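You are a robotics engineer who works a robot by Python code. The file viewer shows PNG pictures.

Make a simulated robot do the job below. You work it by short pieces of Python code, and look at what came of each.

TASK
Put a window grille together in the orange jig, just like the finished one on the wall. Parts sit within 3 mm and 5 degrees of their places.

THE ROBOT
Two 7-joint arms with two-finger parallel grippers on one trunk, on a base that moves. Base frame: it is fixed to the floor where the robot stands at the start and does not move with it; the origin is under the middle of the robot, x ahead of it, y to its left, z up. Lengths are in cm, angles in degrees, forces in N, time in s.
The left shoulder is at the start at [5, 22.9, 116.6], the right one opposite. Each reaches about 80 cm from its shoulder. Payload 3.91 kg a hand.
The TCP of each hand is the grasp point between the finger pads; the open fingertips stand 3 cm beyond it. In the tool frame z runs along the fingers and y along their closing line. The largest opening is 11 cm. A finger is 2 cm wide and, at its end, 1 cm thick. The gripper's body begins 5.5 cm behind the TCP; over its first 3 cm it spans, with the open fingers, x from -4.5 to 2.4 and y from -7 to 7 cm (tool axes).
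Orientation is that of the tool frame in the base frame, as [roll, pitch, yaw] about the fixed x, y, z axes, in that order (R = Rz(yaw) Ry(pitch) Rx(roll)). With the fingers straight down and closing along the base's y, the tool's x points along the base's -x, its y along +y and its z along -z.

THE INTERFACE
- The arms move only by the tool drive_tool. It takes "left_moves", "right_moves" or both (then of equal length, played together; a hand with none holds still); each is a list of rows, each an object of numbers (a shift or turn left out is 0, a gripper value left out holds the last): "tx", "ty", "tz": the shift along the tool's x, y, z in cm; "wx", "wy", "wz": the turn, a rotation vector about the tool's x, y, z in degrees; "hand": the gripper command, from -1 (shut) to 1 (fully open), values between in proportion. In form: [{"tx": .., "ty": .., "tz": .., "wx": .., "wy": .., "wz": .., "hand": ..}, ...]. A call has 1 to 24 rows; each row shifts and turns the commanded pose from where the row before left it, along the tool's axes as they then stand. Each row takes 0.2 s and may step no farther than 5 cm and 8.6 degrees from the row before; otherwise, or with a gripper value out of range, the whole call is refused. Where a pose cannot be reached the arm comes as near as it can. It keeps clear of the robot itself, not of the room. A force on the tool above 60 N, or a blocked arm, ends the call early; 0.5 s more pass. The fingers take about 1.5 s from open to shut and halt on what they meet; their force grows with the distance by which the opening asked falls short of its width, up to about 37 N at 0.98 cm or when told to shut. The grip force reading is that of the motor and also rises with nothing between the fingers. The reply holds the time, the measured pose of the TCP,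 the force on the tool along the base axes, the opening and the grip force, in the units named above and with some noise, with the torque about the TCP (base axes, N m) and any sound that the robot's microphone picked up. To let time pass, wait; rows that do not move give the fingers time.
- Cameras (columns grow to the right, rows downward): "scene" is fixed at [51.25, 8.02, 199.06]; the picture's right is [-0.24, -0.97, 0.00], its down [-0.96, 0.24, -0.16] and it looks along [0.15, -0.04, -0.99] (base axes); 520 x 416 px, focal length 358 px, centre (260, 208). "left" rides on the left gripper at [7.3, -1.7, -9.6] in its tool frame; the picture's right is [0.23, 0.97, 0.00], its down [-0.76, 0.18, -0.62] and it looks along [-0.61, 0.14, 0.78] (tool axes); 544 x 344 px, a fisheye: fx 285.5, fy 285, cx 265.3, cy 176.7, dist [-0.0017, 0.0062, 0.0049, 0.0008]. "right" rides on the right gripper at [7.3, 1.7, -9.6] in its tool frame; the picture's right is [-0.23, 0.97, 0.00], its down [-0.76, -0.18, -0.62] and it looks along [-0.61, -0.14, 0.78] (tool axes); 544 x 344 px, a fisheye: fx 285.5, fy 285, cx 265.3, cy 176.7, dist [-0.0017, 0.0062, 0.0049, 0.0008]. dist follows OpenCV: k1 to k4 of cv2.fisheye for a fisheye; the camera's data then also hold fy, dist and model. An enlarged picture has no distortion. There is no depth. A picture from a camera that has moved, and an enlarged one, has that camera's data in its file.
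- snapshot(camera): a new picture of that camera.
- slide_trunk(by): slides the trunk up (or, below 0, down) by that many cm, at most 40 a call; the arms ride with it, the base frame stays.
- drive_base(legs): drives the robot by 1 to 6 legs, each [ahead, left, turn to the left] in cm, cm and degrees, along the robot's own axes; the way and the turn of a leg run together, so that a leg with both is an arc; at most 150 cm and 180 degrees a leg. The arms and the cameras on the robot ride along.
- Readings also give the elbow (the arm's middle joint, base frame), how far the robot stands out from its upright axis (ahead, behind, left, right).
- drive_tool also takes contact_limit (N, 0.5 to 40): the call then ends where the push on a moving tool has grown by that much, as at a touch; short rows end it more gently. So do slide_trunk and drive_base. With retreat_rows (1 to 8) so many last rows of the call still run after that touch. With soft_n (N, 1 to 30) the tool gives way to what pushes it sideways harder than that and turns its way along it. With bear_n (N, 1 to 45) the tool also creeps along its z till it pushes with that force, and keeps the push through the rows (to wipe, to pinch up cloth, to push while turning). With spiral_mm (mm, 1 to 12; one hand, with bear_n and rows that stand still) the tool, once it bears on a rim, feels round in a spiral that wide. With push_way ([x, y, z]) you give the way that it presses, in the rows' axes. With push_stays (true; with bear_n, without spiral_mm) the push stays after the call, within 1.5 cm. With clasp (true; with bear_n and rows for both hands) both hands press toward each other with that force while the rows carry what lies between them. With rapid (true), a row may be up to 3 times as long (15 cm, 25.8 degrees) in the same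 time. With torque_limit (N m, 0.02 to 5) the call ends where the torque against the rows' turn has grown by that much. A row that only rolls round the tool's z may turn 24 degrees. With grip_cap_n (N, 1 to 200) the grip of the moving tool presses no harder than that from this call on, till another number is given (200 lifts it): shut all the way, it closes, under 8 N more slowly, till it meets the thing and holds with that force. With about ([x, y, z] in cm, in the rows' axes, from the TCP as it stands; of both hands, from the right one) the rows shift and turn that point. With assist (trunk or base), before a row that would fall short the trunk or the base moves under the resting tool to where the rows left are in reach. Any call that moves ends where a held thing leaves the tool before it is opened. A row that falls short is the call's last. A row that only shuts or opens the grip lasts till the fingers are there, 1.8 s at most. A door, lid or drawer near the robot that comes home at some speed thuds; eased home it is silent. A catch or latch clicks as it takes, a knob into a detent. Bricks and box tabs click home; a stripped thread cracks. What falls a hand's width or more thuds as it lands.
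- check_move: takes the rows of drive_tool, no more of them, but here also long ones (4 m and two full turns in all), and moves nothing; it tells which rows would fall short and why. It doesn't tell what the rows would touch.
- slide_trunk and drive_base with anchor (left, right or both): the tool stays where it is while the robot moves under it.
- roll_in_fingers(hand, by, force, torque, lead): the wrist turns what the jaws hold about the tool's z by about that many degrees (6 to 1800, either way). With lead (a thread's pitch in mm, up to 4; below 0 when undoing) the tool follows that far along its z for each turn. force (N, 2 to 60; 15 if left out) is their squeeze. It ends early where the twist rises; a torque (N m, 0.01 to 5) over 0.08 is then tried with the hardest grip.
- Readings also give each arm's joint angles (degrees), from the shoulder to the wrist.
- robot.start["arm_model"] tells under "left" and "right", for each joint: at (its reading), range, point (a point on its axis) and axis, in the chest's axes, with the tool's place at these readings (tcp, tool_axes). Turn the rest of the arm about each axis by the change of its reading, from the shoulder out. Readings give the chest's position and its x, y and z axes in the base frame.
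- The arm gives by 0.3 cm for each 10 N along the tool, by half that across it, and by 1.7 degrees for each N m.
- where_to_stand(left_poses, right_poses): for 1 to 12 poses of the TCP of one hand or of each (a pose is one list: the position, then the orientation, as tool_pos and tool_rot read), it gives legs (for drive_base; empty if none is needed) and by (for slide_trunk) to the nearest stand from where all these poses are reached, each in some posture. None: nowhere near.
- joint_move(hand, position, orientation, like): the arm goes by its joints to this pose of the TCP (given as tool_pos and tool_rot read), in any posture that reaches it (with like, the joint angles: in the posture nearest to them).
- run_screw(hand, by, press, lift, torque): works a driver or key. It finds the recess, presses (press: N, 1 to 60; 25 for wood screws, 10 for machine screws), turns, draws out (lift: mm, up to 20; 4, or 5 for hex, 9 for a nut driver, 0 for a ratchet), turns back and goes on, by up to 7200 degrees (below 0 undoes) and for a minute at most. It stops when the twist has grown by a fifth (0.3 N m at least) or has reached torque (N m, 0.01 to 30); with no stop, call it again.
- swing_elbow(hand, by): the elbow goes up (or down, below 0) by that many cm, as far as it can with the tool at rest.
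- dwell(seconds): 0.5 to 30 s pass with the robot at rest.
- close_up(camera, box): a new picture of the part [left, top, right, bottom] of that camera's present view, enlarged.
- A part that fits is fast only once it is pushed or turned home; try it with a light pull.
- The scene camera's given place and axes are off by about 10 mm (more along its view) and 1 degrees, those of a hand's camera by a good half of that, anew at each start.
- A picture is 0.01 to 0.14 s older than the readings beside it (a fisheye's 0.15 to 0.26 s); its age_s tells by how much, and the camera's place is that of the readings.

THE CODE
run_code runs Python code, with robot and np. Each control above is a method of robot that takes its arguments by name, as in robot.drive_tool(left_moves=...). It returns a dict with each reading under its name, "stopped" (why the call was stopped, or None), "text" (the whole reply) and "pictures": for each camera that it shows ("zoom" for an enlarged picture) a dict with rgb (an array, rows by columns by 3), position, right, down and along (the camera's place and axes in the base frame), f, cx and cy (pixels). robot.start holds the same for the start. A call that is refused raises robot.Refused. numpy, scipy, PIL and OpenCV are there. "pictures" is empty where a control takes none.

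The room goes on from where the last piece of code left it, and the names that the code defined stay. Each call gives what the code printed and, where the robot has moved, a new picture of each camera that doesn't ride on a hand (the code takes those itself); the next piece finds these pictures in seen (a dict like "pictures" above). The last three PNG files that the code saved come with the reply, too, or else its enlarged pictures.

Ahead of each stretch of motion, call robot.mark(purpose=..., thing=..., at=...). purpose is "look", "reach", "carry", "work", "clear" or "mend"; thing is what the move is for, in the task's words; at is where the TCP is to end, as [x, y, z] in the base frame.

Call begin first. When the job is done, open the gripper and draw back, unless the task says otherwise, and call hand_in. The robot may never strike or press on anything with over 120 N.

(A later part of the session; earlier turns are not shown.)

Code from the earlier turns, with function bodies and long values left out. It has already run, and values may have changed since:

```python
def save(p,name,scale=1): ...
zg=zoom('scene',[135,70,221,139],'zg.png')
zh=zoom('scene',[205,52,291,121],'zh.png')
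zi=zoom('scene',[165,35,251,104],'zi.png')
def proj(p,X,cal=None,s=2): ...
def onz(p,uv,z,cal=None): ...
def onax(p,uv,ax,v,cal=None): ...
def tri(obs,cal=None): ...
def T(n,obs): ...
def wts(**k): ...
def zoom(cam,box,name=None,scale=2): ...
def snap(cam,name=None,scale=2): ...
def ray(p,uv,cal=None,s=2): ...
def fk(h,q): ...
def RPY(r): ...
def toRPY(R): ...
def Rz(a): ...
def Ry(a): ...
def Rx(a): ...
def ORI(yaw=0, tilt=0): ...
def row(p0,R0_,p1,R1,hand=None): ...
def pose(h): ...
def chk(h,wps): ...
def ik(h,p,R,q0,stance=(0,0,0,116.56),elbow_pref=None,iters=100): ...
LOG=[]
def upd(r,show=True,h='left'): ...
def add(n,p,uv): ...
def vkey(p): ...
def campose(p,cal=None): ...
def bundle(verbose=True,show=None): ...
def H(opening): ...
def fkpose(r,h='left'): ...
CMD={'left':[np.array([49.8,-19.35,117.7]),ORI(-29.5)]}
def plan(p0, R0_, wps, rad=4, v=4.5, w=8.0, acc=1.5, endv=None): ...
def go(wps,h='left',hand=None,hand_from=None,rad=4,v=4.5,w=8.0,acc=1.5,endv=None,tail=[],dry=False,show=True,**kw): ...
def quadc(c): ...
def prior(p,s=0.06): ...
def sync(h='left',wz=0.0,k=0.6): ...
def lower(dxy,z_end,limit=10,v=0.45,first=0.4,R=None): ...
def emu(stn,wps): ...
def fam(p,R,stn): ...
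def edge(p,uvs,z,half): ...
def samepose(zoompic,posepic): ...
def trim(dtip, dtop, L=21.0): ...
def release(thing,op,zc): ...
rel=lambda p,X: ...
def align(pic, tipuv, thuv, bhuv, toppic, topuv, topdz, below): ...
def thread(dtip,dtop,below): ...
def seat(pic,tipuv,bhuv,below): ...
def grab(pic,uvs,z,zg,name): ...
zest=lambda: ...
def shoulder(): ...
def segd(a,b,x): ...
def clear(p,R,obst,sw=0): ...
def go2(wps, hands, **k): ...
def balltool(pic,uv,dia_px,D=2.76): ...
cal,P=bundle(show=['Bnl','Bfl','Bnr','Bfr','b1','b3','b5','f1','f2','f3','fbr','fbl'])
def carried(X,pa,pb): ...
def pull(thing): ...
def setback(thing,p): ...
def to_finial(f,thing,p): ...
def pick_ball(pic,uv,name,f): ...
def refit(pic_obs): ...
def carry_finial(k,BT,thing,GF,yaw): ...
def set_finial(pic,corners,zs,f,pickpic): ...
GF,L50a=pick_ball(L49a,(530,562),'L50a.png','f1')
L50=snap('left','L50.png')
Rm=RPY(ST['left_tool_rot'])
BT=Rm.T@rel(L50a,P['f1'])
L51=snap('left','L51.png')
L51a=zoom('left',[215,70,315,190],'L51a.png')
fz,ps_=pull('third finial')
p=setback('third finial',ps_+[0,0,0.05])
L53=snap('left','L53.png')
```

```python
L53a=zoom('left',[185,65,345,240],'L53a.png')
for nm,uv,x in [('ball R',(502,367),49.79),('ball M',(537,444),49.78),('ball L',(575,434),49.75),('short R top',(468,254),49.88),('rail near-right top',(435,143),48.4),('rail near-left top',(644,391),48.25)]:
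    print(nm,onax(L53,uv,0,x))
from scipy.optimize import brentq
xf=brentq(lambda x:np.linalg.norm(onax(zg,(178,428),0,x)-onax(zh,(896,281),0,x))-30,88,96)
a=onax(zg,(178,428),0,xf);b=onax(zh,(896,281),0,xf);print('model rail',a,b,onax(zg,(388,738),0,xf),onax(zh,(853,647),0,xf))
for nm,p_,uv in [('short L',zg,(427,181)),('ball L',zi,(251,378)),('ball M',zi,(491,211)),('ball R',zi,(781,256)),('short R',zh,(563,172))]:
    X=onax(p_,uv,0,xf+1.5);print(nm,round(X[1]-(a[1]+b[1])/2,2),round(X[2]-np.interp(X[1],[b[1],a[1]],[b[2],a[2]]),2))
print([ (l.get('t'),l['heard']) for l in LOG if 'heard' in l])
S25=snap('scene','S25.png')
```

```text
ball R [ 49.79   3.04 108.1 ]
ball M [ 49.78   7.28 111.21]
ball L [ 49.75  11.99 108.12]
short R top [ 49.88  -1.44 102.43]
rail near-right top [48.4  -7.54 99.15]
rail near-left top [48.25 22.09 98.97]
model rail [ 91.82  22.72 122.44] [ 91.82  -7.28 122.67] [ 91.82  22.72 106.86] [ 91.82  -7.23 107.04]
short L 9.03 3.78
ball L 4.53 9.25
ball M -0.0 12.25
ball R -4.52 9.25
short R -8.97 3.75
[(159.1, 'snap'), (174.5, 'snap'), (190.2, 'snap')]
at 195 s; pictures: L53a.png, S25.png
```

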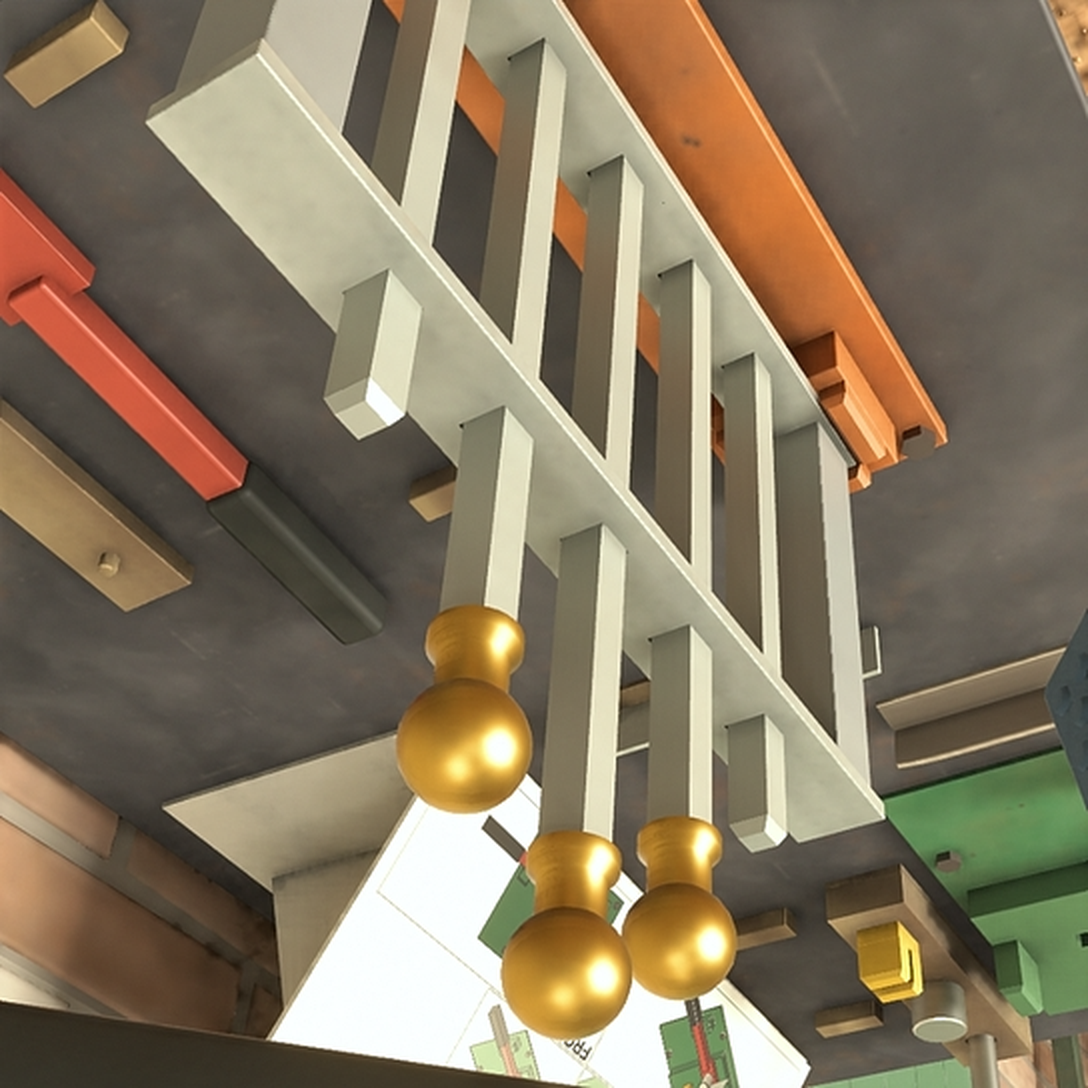

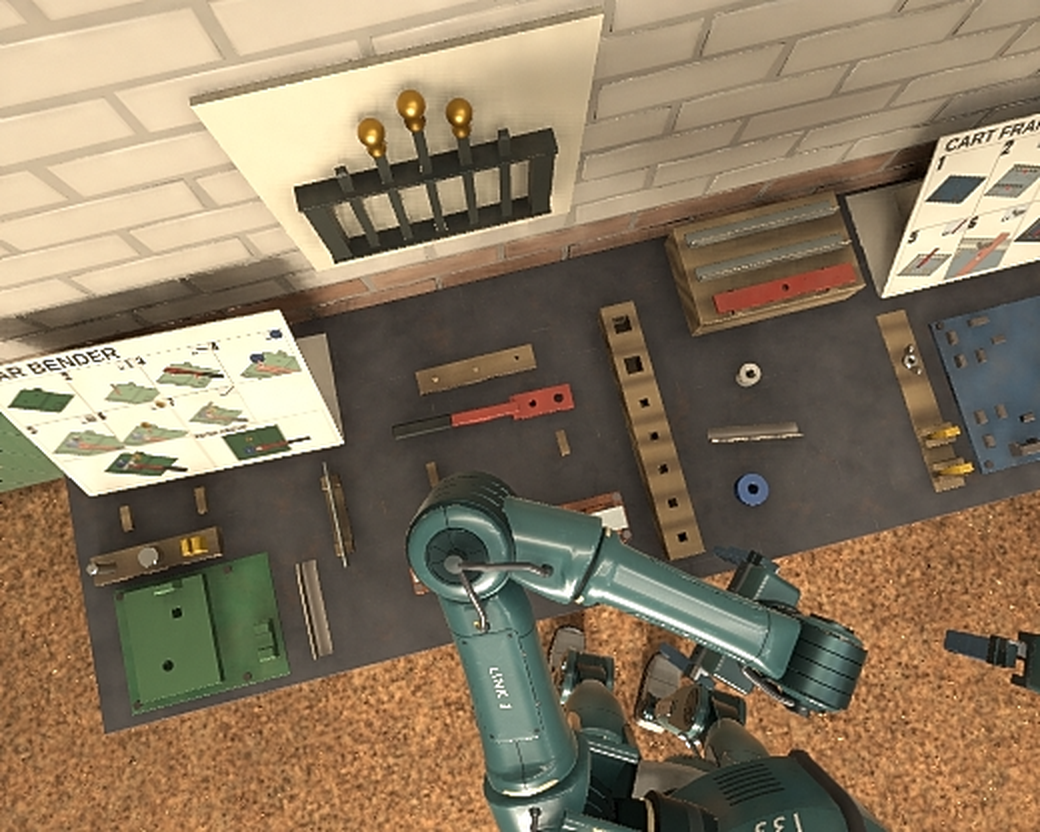

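```python
# height of each short bar's chamfer edge over the top rail, along its nearest upright edge
for nm,foot,top in [('short R',(388,269),(371,376)),('short L',(764,714),(767,815))]:
    a=onz(L53a,foot,99.0);o,d=ray(L53a,top);t=((a-o)[:2]@d[:2])/(d[:2]@d[:2]);print(nm,a,round((o+t*d)[2]-99.0+0.5,2))
for nm,uv,x in [('ball R',(464,745),49.79),('ball M',(567,972),49.78),('ball L',(679,941),49.75)]: print(nm,onax(L53a,uv,0,x))
print(onax(L53a,(260,53),0,48.4),onax(L53a,(885,815),0,48.25))
```

```text
short R [49.18 -2.15 99.  ] 3.92
short L [49.09 15.81 99.  ] 3.97
ball R [ 49.79   3.08 108.11]
ball M [ 49.78   7.39 111.23]
ball L [ 49.75  12.16 108.07]
[48.4 -7.4 98.8] [48.25 22.58 98.69]
at 195 s; pictures: none, as the robot has not moved
```

Request:
hand_in()

```text
Handed in.
```

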